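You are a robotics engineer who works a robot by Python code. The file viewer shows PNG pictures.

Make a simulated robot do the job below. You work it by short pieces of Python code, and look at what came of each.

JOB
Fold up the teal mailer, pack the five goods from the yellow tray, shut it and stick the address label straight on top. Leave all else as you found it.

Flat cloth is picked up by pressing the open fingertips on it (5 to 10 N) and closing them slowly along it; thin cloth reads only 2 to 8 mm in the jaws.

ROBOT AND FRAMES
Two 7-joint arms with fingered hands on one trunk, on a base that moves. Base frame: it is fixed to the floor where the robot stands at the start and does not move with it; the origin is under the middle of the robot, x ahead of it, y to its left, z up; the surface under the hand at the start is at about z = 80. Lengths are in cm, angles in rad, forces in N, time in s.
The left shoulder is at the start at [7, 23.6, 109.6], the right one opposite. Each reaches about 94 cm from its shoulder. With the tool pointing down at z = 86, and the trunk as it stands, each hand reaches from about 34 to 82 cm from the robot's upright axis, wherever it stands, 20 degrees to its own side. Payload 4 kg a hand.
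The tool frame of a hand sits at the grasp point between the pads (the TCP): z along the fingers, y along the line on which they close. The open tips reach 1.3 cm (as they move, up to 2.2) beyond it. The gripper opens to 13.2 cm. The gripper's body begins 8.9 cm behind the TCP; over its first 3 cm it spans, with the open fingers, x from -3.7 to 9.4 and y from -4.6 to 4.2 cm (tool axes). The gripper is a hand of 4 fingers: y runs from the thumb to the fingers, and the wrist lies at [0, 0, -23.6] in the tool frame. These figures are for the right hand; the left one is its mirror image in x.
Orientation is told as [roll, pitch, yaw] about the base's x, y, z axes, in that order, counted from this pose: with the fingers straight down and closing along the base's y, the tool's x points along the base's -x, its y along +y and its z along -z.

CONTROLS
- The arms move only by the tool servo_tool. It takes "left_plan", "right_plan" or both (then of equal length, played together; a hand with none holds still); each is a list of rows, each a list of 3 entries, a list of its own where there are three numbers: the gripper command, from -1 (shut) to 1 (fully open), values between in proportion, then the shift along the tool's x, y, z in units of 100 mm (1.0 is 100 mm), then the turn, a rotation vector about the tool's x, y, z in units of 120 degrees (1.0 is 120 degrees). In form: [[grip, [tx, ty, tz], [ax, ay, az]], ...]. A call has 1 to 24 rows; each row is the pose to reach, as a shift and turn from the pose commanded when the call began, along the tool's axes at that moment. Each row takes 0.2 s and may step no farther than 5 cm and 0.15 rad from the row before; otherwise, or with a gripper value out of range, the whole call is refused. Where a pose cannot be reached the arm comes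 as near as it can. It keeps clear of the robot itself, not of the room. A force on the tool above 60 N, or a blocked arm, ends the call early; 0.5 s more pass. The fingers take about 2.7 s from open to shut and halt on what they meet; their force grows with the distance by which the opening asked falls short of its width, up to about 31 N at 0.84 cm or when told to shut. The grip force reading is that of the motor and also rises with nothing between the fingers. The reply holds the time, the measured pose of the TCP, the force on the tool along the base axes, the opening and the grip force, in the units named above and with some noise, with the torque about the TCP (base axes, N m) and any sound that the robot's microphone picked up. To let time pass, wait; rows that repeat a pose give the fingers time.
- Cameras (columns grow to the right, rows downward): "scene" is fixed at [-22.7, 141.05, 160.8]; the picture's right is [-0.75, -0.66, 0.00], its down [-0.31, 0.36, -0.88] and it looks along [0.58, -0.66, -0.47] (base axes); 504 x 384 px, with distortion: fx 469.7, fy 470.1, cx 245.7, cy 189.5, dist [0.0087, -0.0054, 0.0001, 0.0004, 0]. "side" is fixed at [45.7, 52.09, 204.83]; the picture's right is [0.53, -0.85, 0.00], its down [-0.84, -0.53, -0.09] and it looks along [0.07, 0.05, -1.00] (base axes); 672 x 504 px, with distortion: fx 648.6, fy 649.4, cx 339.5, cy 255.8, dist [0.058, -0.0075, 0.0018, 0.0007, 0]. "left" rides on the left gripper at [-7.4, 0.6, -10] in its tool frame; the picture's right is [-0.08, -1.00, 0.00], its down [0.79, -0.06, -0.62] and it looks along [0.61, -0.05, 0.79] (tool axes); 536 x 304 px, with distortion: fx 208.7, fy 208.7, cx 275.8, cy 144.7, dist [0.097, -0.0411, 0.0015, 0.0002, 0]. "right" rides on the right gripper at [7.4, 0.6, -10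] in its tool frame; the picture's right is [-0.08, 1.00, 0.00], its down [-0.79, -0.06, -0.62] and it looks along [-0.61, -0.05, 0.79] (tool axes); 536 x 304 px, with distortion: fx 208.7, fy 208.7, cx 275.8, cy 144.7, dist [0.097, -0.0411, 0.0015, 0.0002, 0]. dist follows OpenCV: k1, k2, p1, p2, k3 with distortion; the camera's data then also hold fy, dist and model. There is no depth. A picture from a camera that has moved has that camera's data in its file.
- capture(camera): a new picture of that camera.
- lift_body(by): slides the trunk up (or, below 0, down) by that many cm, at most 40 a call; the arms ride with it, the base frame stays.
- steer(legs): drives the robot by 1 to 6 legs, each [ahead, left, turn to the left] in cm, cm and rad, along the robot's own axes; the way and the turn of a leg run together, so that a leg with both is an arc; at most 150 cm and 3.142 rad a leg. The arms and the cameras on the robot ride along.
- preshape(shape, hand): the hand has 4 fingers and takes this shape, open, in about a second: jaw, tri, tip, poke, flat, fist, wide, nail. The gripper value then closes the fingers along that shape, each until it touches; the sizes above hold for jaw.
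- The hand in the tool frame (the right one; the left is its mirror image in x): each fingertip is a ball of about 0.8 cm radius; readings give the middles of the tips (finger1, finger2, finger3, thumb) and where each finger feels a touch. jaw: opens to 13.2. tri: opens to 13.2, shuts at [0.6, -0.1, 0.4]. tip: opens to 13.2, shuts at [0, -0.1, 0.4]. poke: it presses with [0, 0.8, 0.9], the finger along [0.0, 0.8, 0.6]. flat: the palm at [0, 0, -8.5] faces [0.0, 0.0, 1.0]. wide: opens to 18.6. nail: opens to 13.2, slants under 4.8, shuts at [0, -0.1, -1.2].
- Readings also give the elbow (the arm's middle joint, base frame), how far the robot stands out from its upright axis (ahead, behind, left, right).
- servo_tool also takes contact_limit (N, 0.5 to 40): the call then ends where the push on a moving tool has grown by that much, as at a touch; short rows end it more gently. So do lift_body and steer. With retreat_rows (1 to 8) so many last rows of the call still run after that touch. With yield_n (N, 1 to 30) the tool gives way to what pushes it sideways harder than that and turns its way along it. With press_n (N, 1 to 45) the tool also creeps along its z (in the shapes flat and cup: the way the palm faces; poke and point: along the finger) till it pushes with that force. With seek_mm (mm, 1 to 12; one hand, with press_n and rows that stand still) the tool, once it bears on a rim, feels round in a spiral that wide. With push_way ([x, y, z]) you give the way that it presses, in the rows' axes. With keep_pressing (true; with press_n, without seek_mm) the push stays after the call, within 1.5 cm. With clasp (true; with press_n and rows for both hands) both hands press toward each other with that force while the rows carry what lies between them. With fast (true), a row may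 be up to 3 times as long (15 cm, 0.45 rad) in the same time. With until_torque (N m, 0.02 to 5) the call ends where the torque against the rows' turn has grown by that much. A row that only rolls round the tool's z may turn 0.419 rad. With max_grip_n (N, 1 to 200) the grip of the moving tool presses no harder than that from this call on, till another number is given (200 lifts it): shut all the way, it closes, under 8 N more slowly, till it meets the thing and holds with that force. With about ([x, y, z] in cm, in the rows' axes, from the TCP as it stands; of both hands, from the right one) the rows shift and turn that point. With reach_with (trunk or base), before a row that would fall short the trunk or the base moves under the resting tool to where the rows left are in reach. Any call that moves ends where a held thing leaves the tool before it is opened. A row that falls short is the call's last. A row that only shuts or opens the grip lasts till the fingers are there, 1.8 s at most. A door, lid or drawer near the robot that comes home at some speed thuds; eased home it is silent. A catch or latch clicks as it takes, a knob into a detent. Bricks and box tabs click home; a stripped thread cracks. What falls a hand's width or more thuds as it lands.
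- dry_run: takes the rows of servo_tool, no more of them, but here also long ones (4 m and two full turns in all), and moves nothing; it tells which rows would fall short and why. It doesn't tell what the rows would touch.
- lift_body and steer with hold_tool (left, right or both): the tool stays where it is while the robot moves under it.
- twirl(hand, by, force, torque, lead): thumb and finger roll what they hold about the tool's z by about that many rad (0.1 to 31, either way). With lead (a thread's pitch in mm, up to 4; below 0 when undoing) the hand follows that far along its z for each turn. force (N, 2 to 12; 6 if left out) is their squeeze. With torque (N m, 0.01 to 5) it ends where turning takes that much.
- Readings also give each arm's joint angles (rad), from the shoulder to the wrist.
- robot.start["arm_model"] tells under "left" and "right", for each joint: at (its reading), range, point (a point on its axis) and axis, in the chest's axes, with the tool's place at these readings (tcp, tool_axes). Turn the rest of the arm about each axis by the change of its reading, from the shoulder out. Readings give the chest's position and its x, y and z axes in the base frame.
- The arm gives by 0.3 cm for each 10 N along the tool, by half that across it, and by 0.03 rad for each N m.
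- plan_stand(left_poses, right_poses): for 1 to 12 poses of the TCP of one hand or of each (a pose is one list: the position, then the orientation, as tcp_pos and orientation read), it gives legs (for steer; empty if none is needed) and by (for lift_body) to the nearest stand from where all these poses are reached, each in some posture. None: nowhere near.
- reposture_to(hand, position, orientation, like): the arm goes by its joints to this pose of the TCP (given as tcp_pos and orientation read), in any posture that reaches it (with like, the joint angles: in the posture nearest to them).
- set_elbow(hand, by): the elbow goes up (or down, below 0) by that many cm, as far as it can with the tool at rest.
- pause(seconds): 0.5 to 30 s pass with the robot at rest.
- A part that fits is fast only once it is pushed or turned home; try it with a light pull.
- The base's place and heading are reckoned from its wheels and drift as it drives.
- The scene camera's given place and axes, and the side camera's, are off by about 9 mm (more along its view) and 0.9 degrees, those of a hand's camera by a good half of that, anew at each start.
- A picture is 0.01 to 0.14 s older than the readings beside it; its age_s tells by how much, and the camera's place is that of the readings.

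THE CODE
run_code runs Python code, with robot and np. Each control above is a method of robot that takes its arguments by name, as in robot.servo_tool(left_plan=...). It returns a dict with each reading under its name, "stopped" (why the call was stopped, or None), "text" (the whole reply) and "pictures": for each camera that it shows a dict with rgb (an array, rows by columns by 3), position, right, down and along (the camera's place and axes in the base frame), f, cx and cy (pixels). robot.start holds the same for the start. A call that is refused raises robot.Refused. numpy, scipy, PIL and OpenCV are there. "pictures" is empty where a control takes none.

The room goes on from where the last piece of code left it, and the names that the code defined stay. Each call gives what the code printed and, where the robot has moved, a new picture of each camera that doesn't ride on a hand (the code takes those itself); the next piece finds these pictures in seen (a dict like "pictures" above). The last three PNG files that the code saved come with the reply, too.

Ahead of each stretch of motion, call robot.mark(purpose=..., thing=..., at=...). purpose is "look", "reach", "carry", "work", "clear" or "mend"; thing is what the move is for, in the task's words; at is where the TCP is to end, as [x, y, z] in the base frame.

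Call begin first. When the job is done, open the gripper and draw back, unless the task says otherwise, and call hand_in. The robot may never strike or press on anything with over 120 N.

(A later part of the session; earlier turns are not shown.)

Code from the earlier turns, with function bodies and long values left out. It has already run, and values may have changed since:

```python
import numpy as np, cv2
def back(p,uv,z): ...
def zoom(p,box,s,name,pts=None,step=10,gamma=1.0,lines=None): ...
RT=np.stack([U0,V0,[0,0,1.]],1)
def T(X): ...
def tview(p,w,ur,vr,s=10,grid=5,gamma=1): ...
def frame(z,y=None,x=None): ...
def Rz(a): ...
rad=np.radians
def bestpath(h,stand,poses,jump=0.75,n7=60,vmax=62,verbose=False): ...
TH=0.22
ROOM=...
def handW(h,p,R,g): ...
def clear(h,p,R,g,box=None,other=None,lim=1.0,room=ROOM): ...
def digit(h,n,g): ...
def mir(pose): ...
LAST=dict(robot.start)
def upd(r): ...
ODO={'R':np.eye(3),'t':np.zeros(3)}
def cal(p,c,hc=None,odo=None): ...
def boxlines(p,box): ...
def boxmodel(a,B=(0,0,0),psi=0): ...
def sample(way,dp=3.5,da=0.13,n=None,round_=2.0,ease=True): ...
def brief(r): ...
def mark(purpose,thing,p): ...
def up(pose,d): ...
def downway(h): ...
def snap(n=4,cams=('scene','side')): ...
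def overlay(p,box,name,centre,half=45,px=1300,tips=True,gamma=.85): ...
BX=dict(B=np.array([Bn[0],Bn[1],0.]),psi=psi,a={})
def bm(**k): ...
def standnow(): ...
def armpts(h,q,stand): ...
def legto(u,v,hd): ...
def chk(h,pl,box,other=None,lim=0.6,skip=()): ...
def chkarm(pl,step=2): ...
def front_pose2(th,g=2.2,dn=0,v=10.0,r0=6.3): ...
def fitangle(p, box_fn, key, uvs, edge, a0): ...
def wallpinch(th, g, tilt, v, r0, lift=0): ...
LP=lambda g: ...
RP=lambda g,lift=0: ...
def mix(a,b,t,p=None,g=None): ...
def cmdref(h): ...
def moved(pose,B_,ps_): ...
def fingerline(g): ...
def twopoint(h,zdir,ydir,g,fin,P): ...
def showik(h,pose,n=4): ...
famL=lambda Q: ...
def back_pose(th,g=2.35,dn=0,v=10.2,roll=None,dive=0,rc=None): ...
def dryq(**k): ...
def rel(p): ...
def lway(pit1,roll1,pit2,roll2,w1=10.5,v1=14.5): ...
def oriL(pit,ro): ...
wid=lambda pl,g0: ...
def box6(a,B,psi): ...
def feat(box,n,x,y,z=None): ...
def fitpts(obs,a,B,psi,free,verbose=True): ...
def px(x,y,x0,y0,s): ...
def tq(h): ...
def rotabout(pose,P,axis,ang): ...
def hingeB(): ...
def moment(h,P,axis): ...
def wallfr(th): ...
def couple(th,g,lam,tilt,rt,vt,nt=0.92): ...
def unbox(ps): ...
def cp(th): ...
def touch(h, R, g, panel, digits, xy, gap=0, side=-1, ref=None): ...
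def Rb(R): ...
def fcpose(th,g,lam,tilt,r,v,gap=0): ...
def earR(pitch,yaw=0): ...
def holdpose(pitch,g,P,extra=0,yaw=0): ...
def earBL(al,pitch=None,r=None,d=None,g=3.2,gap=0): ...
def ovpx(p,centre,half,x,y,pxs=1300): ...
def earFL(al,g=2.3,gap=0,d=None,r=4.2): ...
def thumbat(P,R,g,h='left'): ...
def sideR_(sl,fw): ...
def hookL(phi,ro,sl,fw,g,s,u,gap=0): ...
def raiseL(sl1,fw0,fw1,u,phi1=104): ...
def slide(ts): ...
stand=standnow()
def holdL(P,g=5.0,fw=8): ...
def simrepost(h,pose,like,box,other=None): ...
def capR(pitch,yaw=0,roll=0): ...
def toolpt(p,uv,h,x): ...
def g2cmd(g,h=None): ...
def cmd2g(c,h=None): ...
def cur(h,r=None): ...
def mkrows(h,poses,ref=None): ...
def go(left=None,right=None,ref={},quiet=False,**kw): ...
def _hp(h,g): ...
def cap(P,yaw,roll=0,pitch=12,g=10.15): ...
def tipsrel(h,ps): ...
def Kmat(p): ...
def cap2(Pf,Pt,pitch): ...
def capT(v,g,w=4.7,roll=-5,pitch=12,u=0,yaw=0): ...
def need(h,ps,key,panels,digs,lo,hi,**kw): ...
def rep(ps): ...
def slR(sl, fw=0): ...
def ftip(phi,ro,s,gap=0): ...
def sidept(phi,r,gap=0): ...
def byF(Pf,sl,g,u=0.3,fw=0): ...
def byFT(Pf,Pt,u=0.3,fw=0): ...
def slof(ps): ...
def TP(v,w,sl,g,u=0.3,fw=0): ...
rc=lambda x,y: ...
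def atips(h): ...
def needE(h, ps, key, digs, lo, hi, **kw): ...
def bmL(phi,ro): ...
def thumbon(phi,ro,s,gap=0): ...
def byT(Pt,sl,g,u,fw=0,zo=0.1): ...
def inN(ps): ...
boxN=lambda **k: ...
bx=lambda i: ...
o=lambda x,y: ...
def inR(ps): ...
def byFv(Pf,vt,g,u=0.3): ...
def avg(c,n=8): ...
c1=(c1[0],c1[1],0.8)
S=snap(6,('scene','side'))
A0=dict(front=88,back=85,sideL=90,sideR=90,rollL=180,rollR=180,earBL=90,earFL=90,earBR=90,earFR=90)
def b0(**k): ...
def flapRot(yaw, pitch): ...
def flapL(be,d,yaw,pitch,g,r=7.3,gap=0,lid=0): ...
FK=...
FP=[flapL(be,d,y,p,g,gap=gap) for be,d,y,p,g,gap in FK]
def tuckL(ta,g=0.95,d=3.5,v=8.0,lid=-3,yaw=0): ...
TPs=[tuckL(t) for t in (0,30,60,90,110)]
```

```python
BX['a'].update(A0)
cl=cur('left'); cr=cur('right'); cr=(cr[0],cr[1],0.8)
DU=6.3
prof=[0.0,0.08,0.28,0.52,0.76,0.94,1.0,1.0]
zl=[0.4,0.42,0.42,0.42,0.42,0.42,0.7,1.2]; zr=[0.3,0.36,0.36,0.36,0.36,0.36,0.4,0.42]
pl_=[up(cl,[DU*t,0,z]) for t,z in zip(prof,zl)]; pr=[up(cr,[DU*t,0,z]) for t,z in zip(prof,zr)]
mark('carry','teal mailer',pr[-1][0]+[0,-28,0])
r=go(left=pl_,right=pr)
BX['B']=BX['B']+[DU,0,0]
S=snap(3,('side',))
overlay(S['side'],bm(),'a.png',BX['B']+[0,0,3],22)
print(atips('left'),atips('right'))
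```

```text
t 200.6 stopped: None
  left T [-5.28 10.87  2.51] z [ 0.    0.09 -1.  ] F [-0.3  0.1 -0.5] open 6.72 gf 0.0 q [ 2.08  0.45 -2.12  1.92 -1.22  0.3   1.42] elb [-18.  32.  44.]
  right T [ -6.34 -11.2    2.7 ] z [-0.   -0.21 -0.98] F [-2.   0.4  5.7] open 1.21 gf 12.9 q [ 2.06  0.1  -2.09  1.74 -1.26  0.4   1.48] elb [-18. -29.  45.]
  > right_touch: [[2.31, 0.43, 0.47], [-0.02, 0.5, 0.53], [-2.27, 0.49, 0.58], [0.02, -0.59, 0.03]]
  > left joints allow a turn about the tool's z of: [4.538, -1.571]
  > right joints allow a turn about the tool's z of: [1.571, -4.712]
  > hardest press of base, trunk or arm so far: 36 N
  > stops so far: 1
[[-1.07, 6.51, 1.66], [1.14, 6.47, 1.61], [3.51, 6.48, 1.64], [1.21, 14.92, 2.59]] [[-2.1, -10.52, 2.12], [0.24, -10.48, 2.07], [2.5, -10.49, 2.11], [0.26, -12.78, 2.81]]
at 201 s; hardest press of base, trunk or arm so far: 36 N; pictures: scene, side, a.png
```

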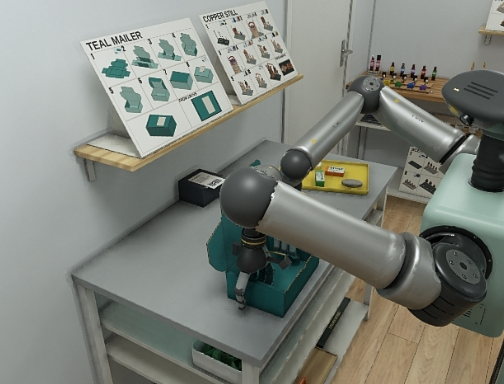

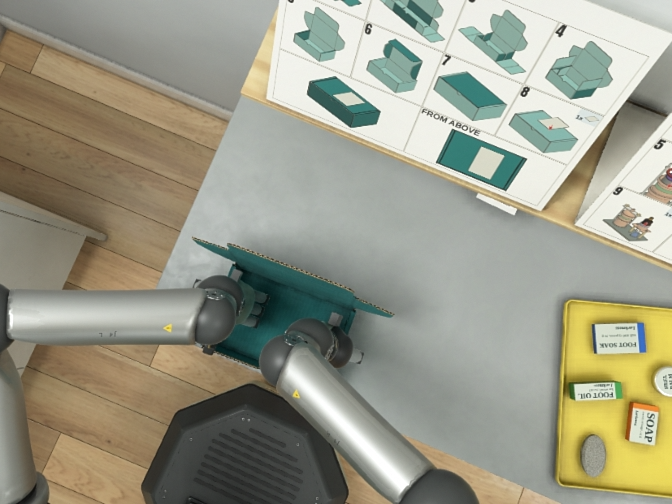

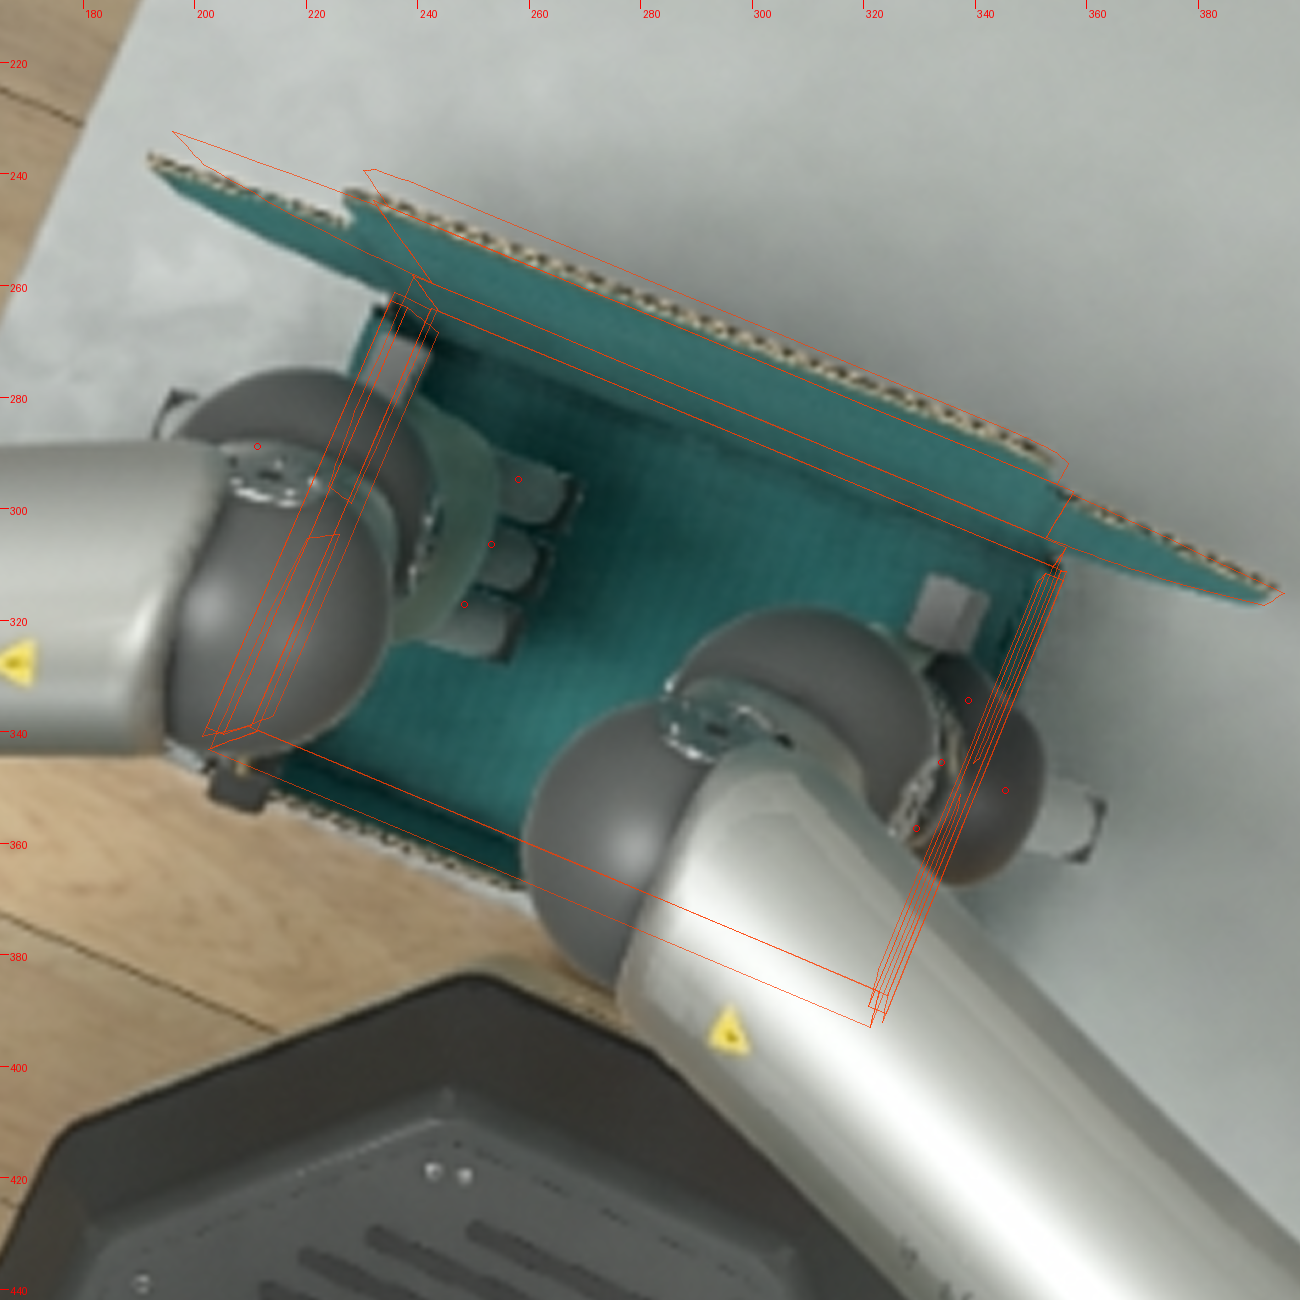

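```python
st=standnow(); print(st)
x_,y_,a_=LAST['robot x, y, heading']
d=Rz(st[2]).T@np.array([0,-28.0,0]); leg=[float(d[0]),float(d[1]),0.0]; print(leg)
r=upd(robot.steer(legs=[leg])); brief(r)
BX['B']=BX['B']+[-0.3,-28,0]; BX['psi']=rad(1.3)
stand=standnow(); print(stand)
S=snap(4,('side','scene','left','right'))
c=BX['B']+[0,0,3]
overlay(S['side'],bm(),'a.png',c,22); overlay(S['scene'],bm(),'b.png',c+[0,0,6],26)
zoom(S['left'],(0,0,536,304),2.4,'c.png',lines=boxlines(S['left'],bm()),step=20)
print(atips('left'),atips('right'))
```

```text
(np.float64(-55.225789689506946), np.float64(-2.751027764443626), np.float64(-0.042383115043994134), np.float64(29.799999999999997))
[1.1863719611650234, -27.974855166198115, 0.0]
t 202.9 stopped: None
  left T [ -5.29 -16.88   2.4 ] z [ 0.    0.09 -1.  ] F [ 0.1 -0.1  0.8] open 6.72 gf 0.0 q [ 2.08  0.45 -2.12  1.92 -1.21  0.3   1.42] elb [-18.   4.  44.]
  right T [ -6.22 -39.08   2.59] z [-0.   -0.21 -0.98] F [ 0.1 -0.   5.1] open 1.11 gf 12.8 q [ 2.06  0.1  -2.09  1.74 -1.26  0.4   1.49] elb [-18. -56.  45.]
  > right_touch: [[2.29, 0.38, 0.55], [0.0, 0.33, 0.49], [-2.33, 0.43, 0.49], [-0.01, -0.57, 0.2]]
  > hardest press of base, trunk or arm so far: 36 N
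  > stops so far: 1
(np.float64(-55.10994040223129), np.float64(-30.466402179064787), np.float64(-0.045383115043994136), np.float64(29.680000000000007))
[[-0.61, 6.78, 1.55], [1.6, 6.68, 1.5], [3.97, 6.62, 1.52], [1.89, 15.12, 2.48]] [[-1.93, -10.34, 2.01], [0.38, -10.5, 1.97], [2.61, -10.56, 1.98], [0.33, -12.72, 2.58]]
at 203 s; hardest press of base, trunk or arm so far: 36 N; pictures: scene, side, a.png, b.png, c.png
```

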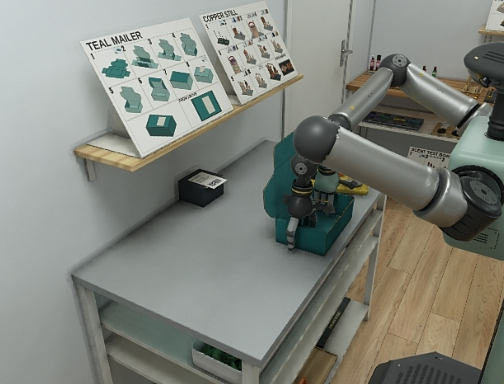

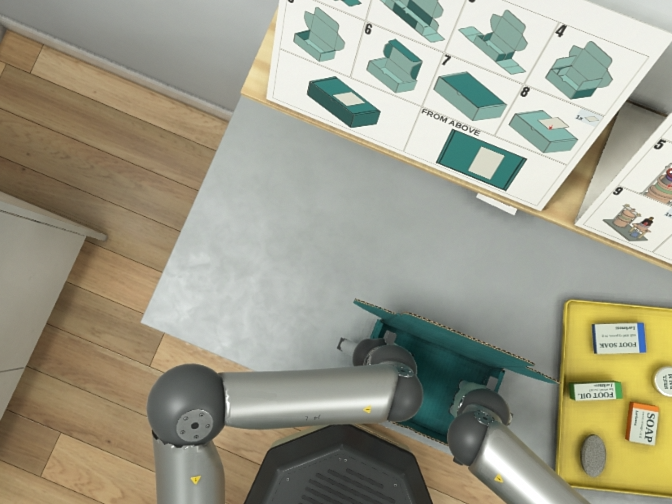

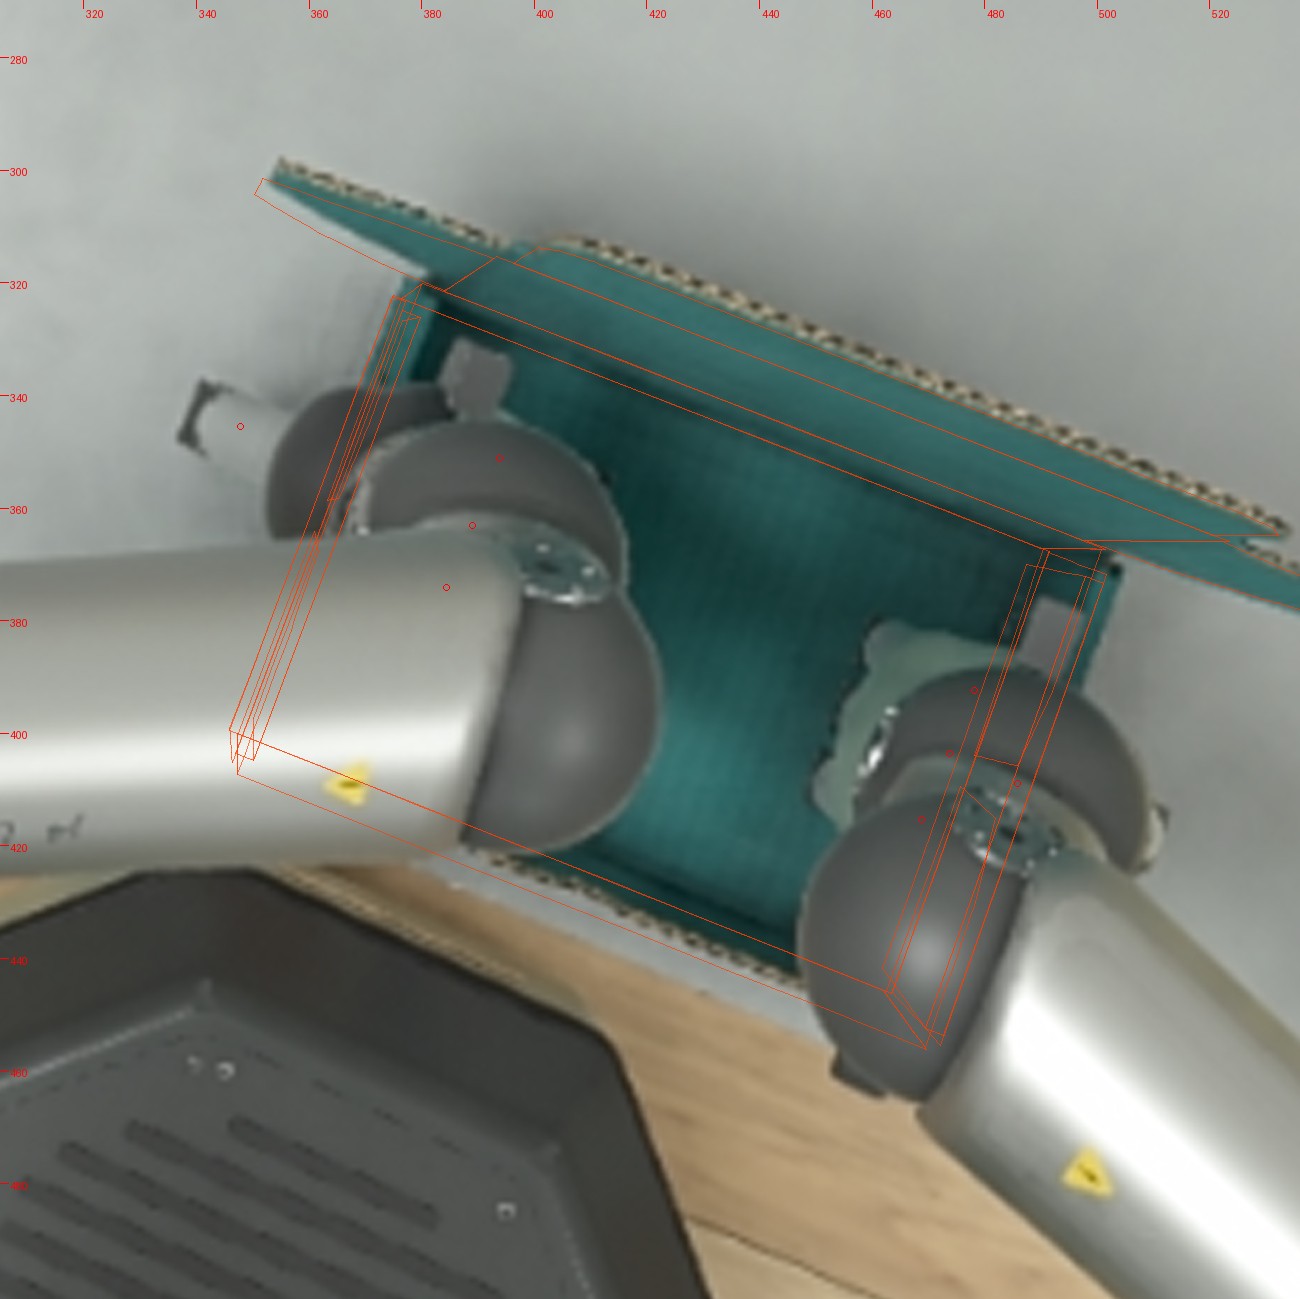

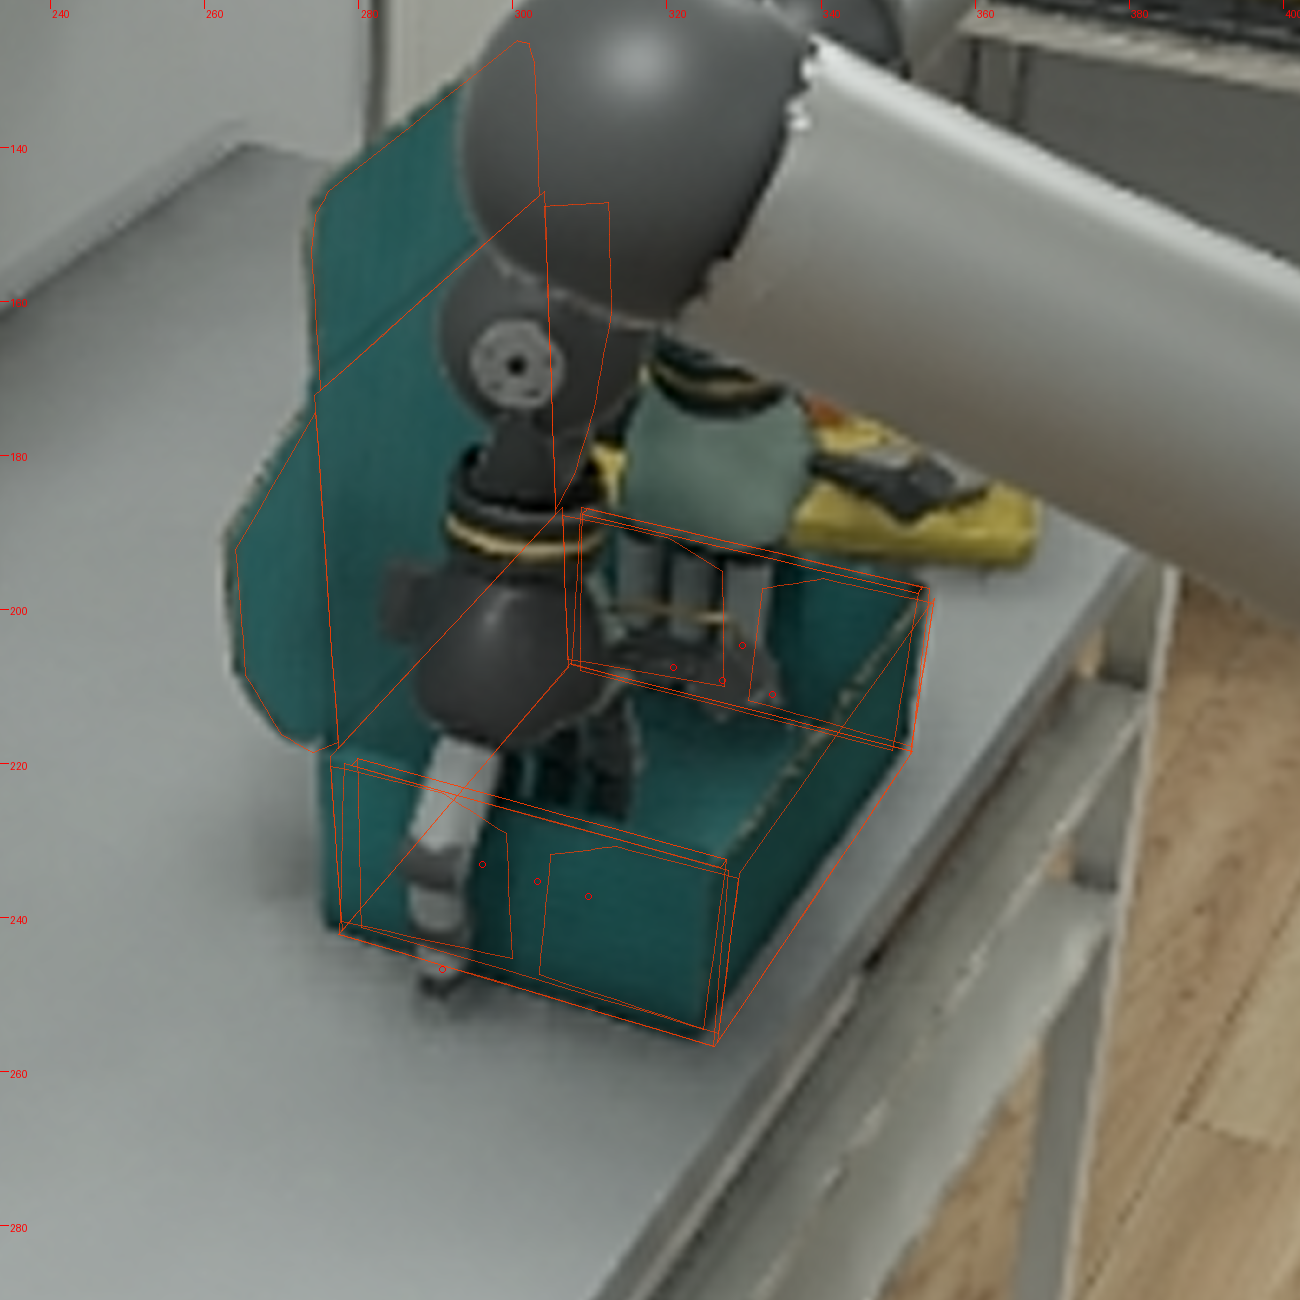

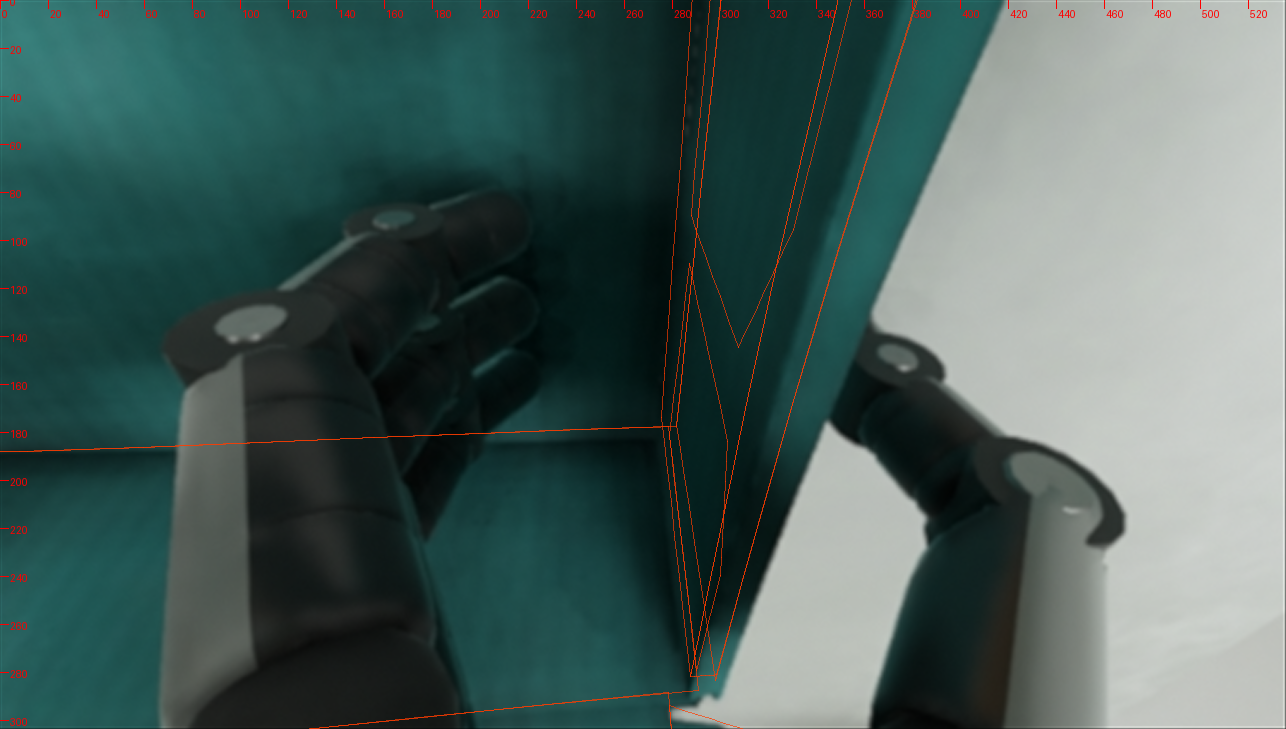

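```python
print(ODO)
zoom(S['right'],(0,0,536,304),2.4,'c.png',lines=boxlines(S['right'],bm()),step=20,gamma=.75)
zoom(S['side'],(440,330,580,470),9,'a.png',step=20,gamma=.7)
```

```text
{'R': array([[ 1.,  0.,  0.],
       [-0.,  1., -0.],
       [-0.,  0.,  1.]]), 't': array([-0.157,  0.798,  0.   ])}
at 203 s; hardest press of base, trunk or arm so far: 36 N; pictures: c.png, a.png
```

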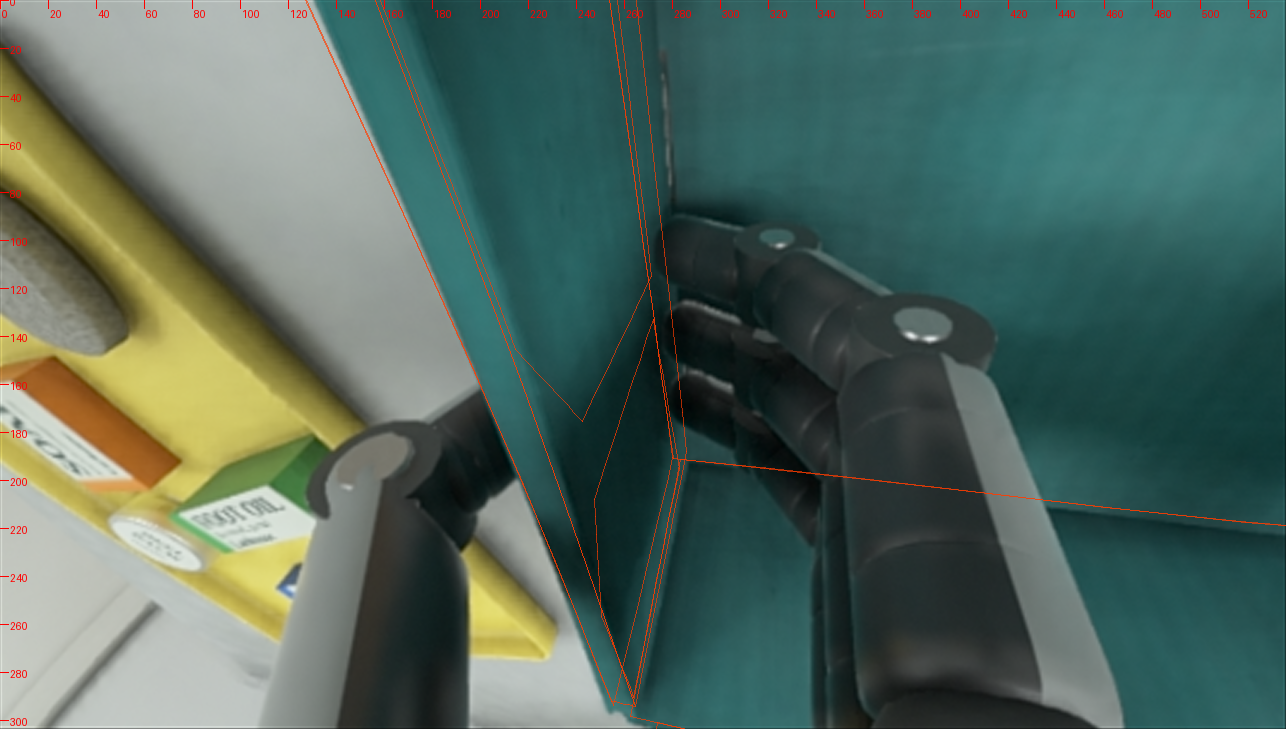

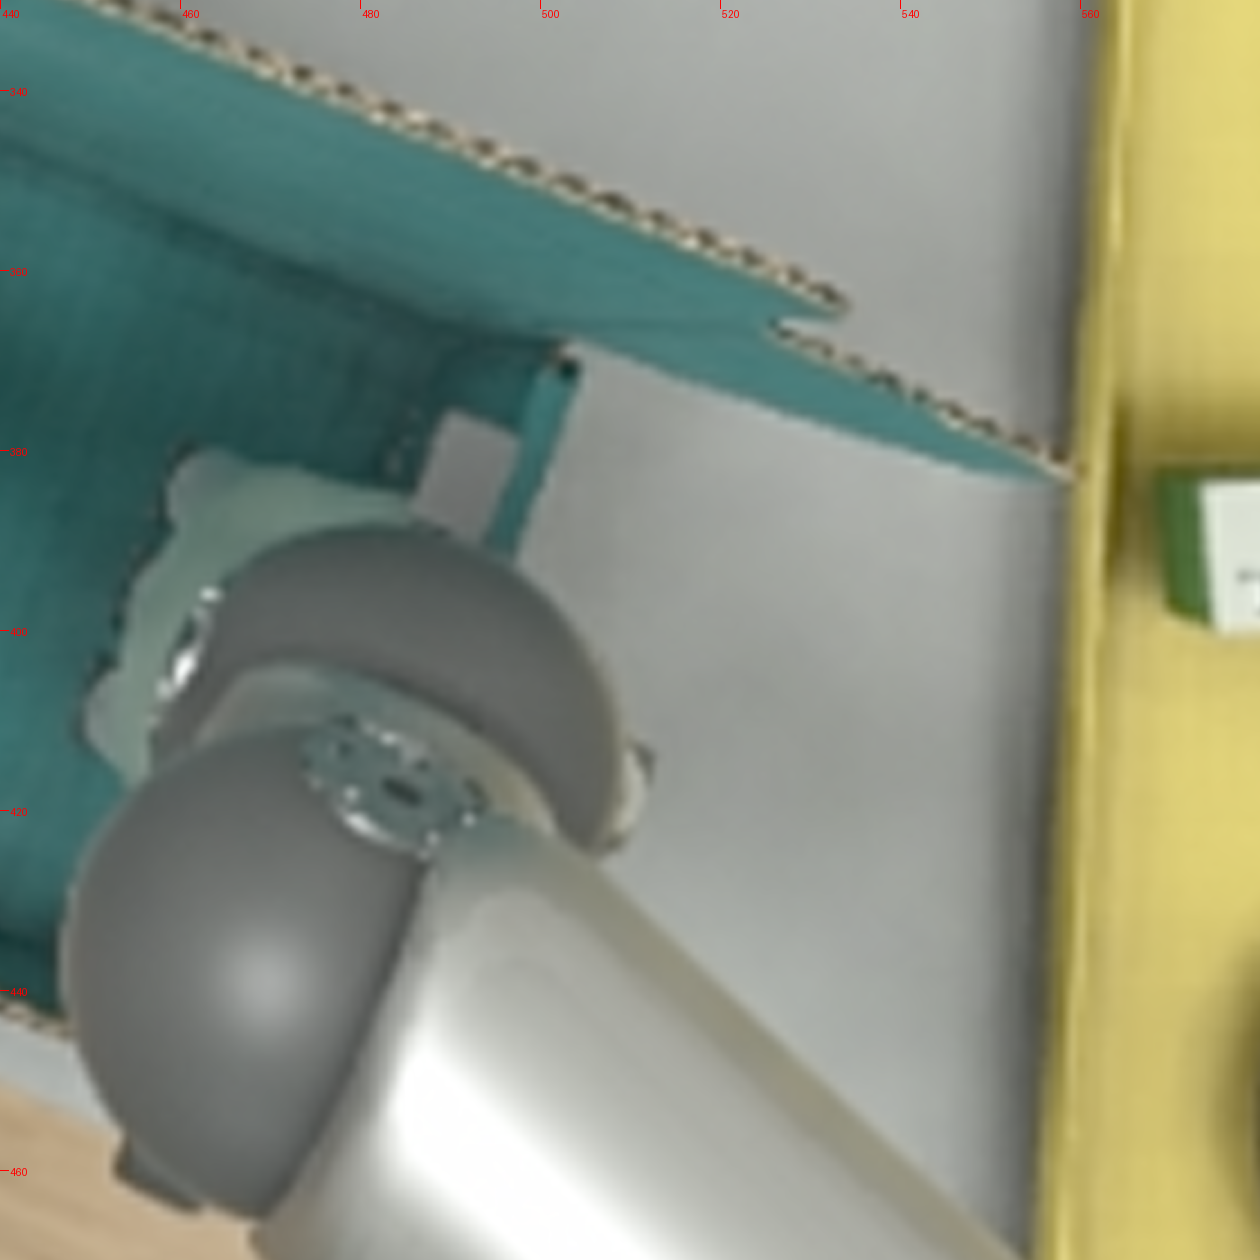

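```python
o=lambda x,y: ovpx(S['side'],c,22,x,y); o2=lambda x,y: ovpx(S['scene'],c+[0,0,6],26,x,y)
obsF=[(S['side'],('dustL',27.3,17.56,.11),o(281,161)),(S['side'],('dustR',27.3,-17.56,.11),(559.5,382.7)),(S['side'],('sideR',7.7,-19.62,.11),(503.2,370.6)),(S['side'],('sideL',7.7,19.62,.11),o(405,278)),(S['side'],('dustR',29.7,-10.75,.11),(525.3,366)),
 (S['scene'],('floor',7.75,11.78,0),o2(326,925)),(S['scene'],('floor',-7.75,11.78,0),o2(702,1038)),(S['scene'],('dustL',27.3,17.56,0.11),o2(224,538))]
aF,BF,pF=fitpts(obsF,{**BX['a'],'sideL':88},BX['B'],BX['psi'],('u','v','psi','back'))
obsH=[(S['left'],('innerL',7.07,27.88,0),rc(654,438)),(S['left'],('sideL',7.7,19.62,0),rc(717,699)),(S['left'],('back',15.55,11.48,.11),rc(697,707)),
 (S['right'],('innerR',7.07,-27.88,0),rc(688,462)),(S['right'],('sideR',7.7,-19.62,0),rc(611,712))]
aH,BH,pH=fitpts(obsH,{**BX['a'],'sideL':88,'back':aF['back']},BX['B'],BX['psi'],('u','v','psi','sideL'))
print(BF-BH,np.degrees(pF-pH))
```

```text
{'u': -6.33, 'v': -27.83, 'psi': 0.27, 'back': 85.46}
[[-0.2, 0.0], [0.5, -0.2], [0.3, 0.3], [1.4, 0.4], [-1.2, -0.1], [-0.1, 0.4], [-0.7, 0.8], [-0.1, 0.5]]
{'u': -6.02, 'v': -27.59, 'psi': -0.06, 'sideL': 89.21}
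[[0.8, 0.1], [-0.1, -0.4], [-1.9, -0.0], [0.7, -0.1], [0.1, 0.2]]
[-0.31  -0.241  0.   ] 0.3317222603454333
at 203 s; hardest press of base, trunk or arm so far: 36 N; pictures: none, as the robot has not moved
```

```python
corr=np.array([-0.25,-0.24,0]); ODO['t']=ODO['t']+RT@corr
BX.update(B=BH+corr,psi=rad(0.05)); BX['a'].update(back=85.5,front=90,sideL=89); A0.update(back=85.5,front=90)
stand=standnow()
FP=[flapL(be,d,y,p,g,gap=gap) for be,d,y,p,g,gap in FK]
cr=cur('right'); ur=mir(unbox(cr)); print(ur[0].round(2))
st0=FP[0]
def Pm(p,t,g): return inR((np.array(p,float),mix(ur,st0,t)[1],g))
way=[(cr[0],cr[1],1.0),(cr[0]+[0,0,0.3],cr[1],2.0),Pm([0.3,11.6,7.0],0.08,2.7),Pm([0.8,13.0,12.0],0.25,3.2),Pm([5.5,20.5,15.0],0.62,3.6),Pm([13.5,21.3,15.3],0.92,3.6),inR(st0)]
pr=sample(way,dp=3.6,da=0.135,round_=2.0)
chk('right',pr[2:],bm(),handW('left',*cur('left')),lim=1.6); print(len(pr),dryq(right=pr))
for p_ in pr: print(tipsrel('right',p_)['th'],round(p_[2],1),end='; ')
```

```text
[-0.21 11.49  2.59]
right 16 rows; near: [(-1.0, 6, 'fo', 'dustR'), (-1.0, 7, 'fm', 'dustR'), (-0.7, 9, 'fc', 'dustR'), (-0.5, 9, 'fmT', 'dustR'), (-0.4, 10, 'fcT', 'dustR'), (-0.3, 5, 'palm', 'dustR'), (-0.0, 8, 'foT', 'dustR'), (0.5, 2, 'foT', 'innerR'), (0.5, 2, 'foT', 'spineR'), (0.8, 0, 'fmT', 'innerR')]
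18 every row is in reach
[-0.2, -13.0, 2.6] 1.2; [-0.2, -13.5, 2.8] 1.7; [-0.1, -14.0, 4.2] 2.2; [-0.0, -14.6, 6.8] 2.7; [-0.1, -15.3, 8.9] 2.9; [-0.2, -16.0, 10.8] 3.1; [0.0, -17.0, 11.8] 3.2; [0.5, -18.3, 12.3] 3.3; [1.1, -19.6, 12.7] 3.4; [1.6, -20.8, 13.2] 3.5; [2.2, -22.0, 13.8] 3.5; [3.1, -22.7, 14.2] 3.6; [4.7, -22.6, 14.3] 3.6; [6.3, -22.5, 14.5] 3.6; [8.0, -22.3, 14.7] 3.6; [9.6, -21.6, 14.9] 3.6; [10.9, -18.1, 15.0] 3.6; [11.4, -16.3, 15.0] 3.6;
at 203 s; hardest press of base, trunk or arm so far: 36 N; pictures: scene, side
```

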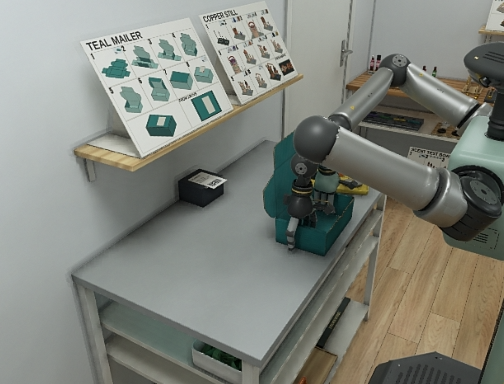

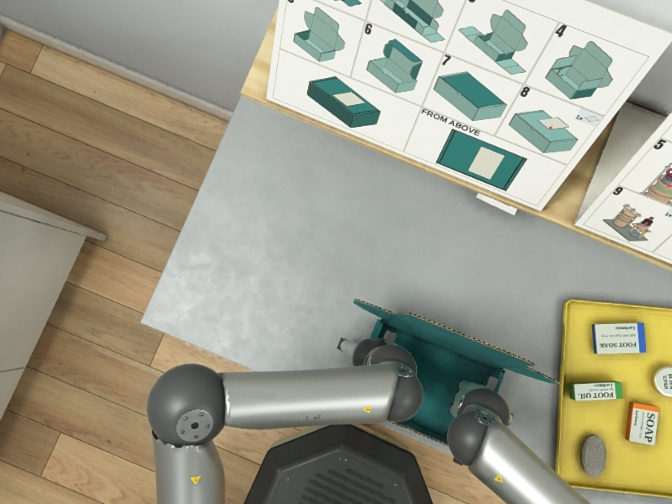

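```python
way=[(cr[0],cr[1],2.0),Pm([0.0,11.5,7.2],0.05,2.7),Pm([-0.3,12.8,12.4],0.18,3.0),Pm([0.3,20.5,15.0],0.5,3.4),Pm([6.5,22.3,15.4],0.75,3.6),Pm([14.5,21.3,15.3],0.95,3.6),inR(st0)]
pr=[(cr[0],cr[1],1.5),(cr[0],cr[1],2.0)]+sample(way,dp=3.6,da=0.135,round_=2.0)
chk('right',pr[3:],bm(),handW('left',*cur('left')),lim=1.6); print(len(pr),dryq(right=pr))
```

```text
right 16 rows; near: [(0.6, 10, 'fc', 'dustR'), (0.6, 10, 'fcT', 'dustR'), (0.8, 1, 'foT', 'innerR'), (0.8, 1, 'foT', 'spineR'), (0.9, 15, 'th', 'dustR'), (1.2, 0, 'fmT', 'innerR'), (1.3, 1, 'fmT', 'spineR'), (1.3, 9, 'fm', 'dustR'), (1.4, 0, 'fcT', 'innerR'), (1.4, 0, 'foT', 'earBR')]
19 every row is in reach
at 203 s; hardest press of base, trunk or arm so far: 36 N; pictures: scene, side
```

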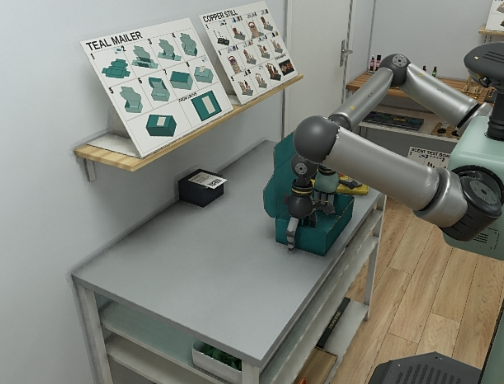

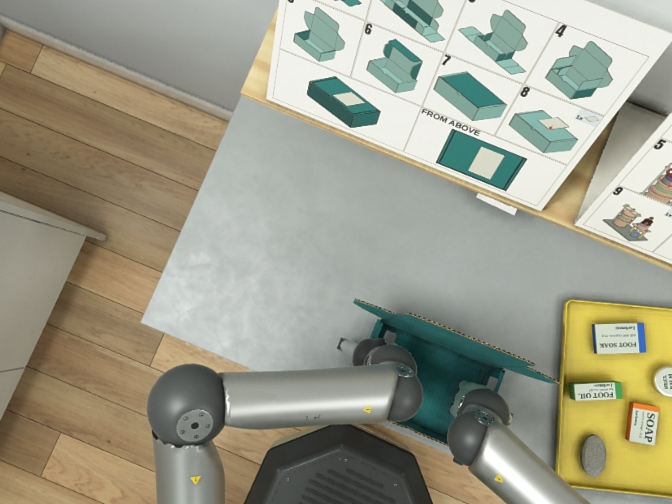

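```python
way=[(cr[0],cr[1],2.0),Pm([0.0,11.5,7.5],0.04,2.8),Pm([-0.3,12.6,12.8],0.17,3.0),Pm([0.2,21.0,15.0],0.5,3.4),Pm([6.5,23.0,15.4],0.75,3.6),Pm([14.5,21.6,15.3],0.95,3.6),inR(st0)]
pr=[(cr[0],cr[1],1.5),(cr[0],cr[1],2.0)]+sample(way,dp=3.6,da=0.135,round_=2.0)
chk('right',pr[3:],bm(),handW('left',*cur('left')),lim=1.6)
c1=cur('left')
mark('work','floor of the teal mailer (hold it down)',c1[0]-[0,0,0.5])
r=go(left=[c1]*3,press_n=21,keep_pressing=True,push_way=downway('left'),quiet=True)
mark('reach','right dust flap of the teal mailer',pr[-1][0])
r=go(right=pr)
S=snap(3,('side','right'))
overlay(S['side'],bm(),'a.png',BX['B']+[3,-5,6],24)
zoom(S['right'],(0,0,536,304),2.4,'c.png',lines=boxlines(S['right'],bm()),step=20)
print(atips('left'),atips('right'))
```

```text
right 16 rows; near: [(0.9, 15, 'th', 'dustR'), (1.0, 1, 'foT', 'innerR'), (1.0, 1, 'foT', 'spineR'), (1.2, 10, 'fcT', 'dustR'), (1.3, 0, 'fmT', 'innerR'), (1.3, 10, 'fc', 'dustR'), (1.4, 0, 'fcT', 'innerR'), (1.4, 1, 'fmT', 'spineR'), (1.5, 0, 'foT', 'earBR'), (1.5, 14, 'thT', 'dustR')]
t 209.6 stopped: None
  left T [ -5.54 -17.18   2.07] z [ 0.    0.06 -1.  ] F [-1.9  4.3 19.9] open 6.77 gf 0.1 q [ 2.06  0.48 -2.12  1.91 -1.2   0.3   1.4 ] elb [-18.   5.  43.]
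  right T [  8.97 -43.54  15.1 ] z [-0.2   0.93 -0.31] F [0.  0.  0.3] open 5.57 gf 0.0 q [ 1.66  0.41 -1.86  0.69 -1.17  1.49  1.87] elb [-17. -67.  32.]
  > left_touch: [[-2.25, 4.33, 1.34], [-0.04, 4.4, 1.37], [2.25, 4.37, 1.43], -]
  > right joints allow a turn about the tool's z of: [1.396, -6.283]
  > hardest press of base, trunk or arm so far: 36 N
  > stops so far: 1
[[-1.62, 6.59, 1.37], [0.66, 6.42, 1.29], [3.0, 6.47, 1.26], [0.78, 14.95, 2.05]] [[18.52, -13.71, 17.12], [18.58, -14.54, 14.96], [18.7, -15.27, 12.77], [11.49, -16.23, 14.92]]
at 210 s; hardest press of base, trunk or arm so far: 36 N; pictures: scene, side, a.png, c.png
```

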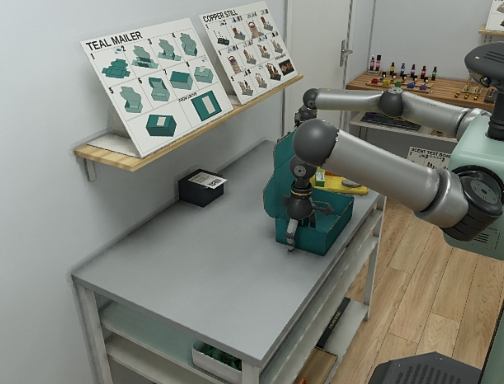

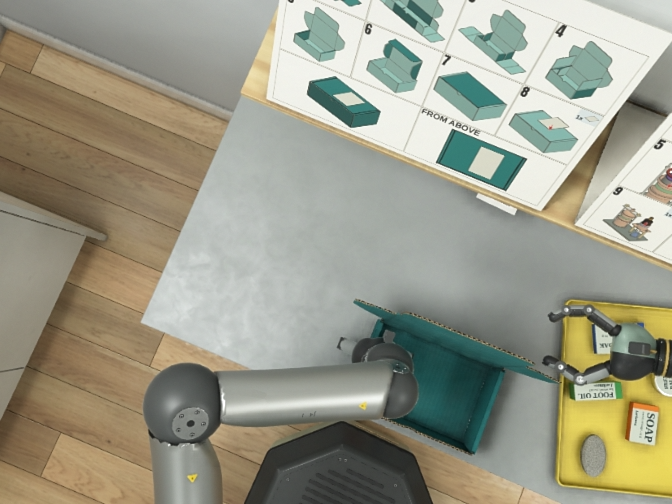

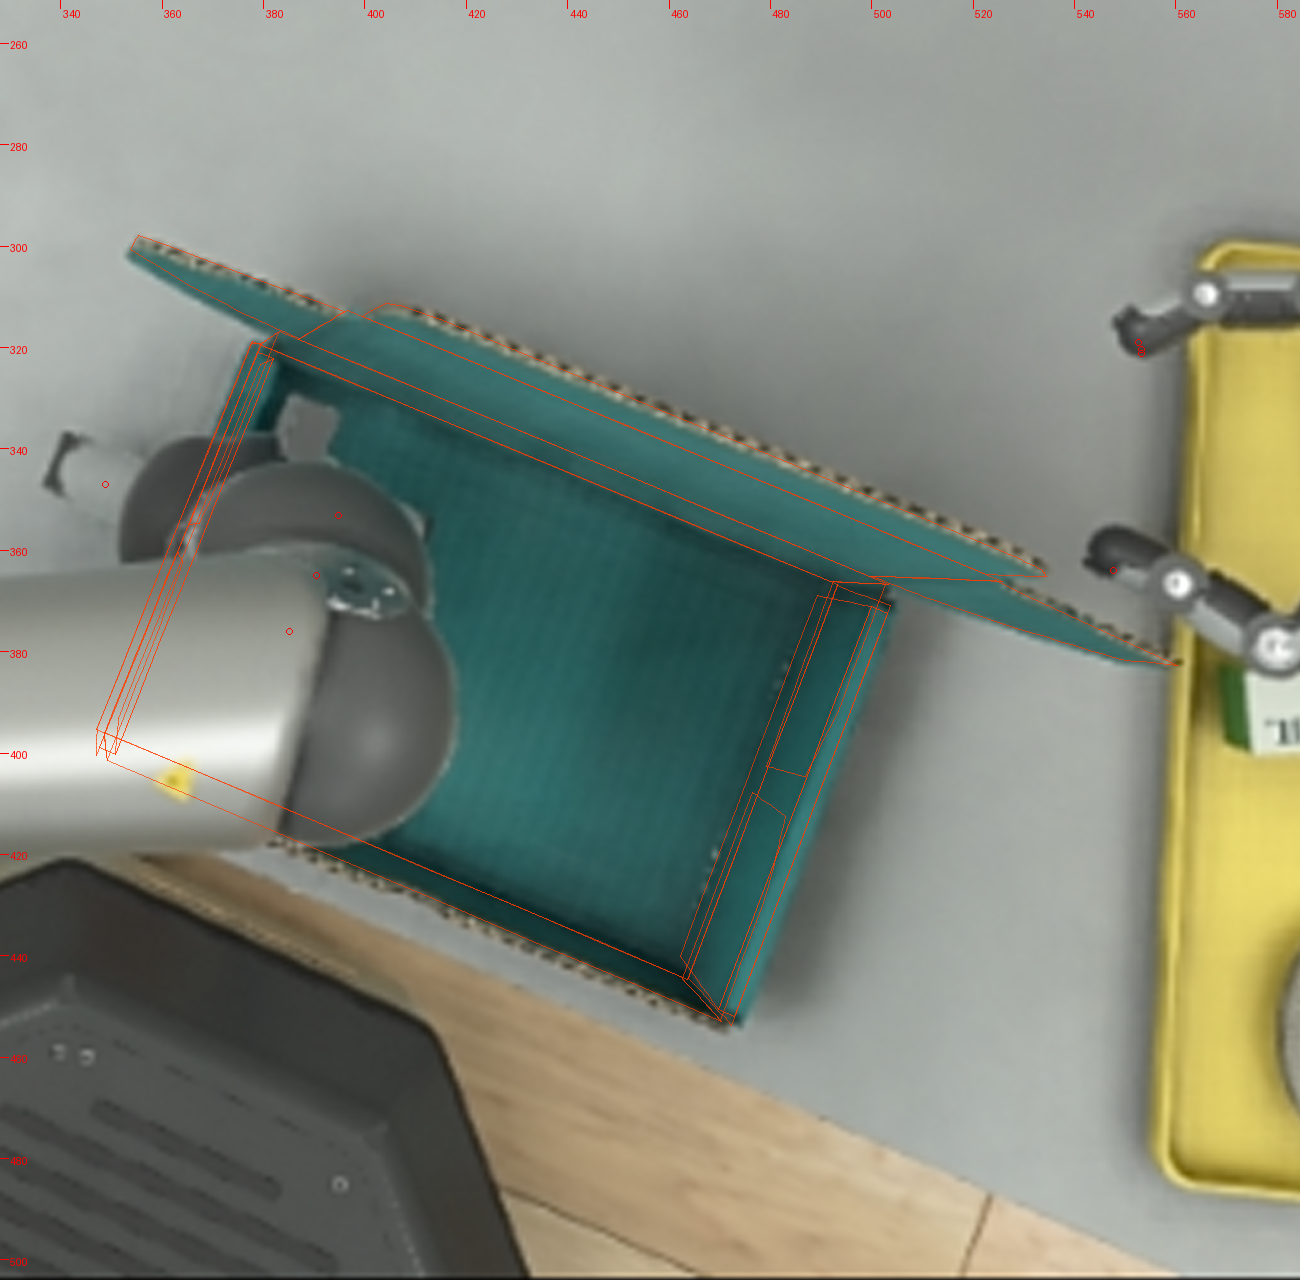

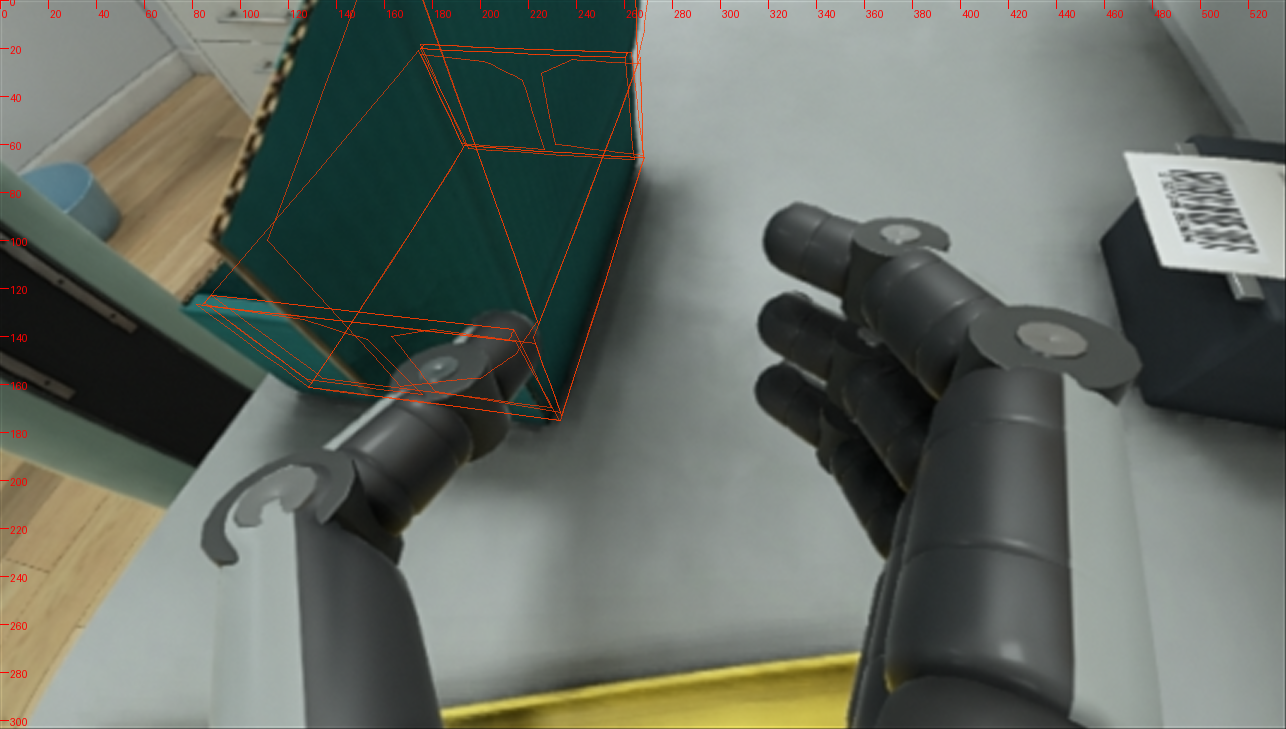

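```python
RAW={k:avg(k,6) for k in ('right','left')}
Sx={k:cal(RAW[k],k) for k in RAW}
obsH=[(Sx['right'],('dustR',27.3-5.1,-17.56,.11),rc(214,241)),(Sx['right'],('sideR',-7.7,-19.62,0),rc(181,309)),(Sx['right'],('floor',7.75,-11.78,0),rc(548,424)),(Sx['right'],('floor',7.75,11.78,0),rc(640,160)),
      (Sx['left'],('innerL',7.07,27.88,0),rc(654,438))]
zoom(Sx['left'],(0,0,536,304),2.4,'b.png',lines=boxlines(Sx['left'],bm()),step=20,gamma=.7)
aH,BH,pH=fitpts(obsH[:4],{**BX['a'],'sideR':88},BX['B'],BX['psi'],('u','v','psi'))
zoom(Sx['right'],(60,0,300,200),5,'c.png',lines=boxlines(Sx['right'],boxmodel(aH,BH,pH)),step=20,gamma=.6)
```

```text
{'u': -8.33, 'v': -26.31, 'psi': -10.34}
[[1.0, 47.8], [-8.1, -22.9], [-23.9, -7.3], [1.3, -0.3]]
at 210 s; hardest press of base, trunk or arm so far: 36 N; pictures: b.png, c.png
```

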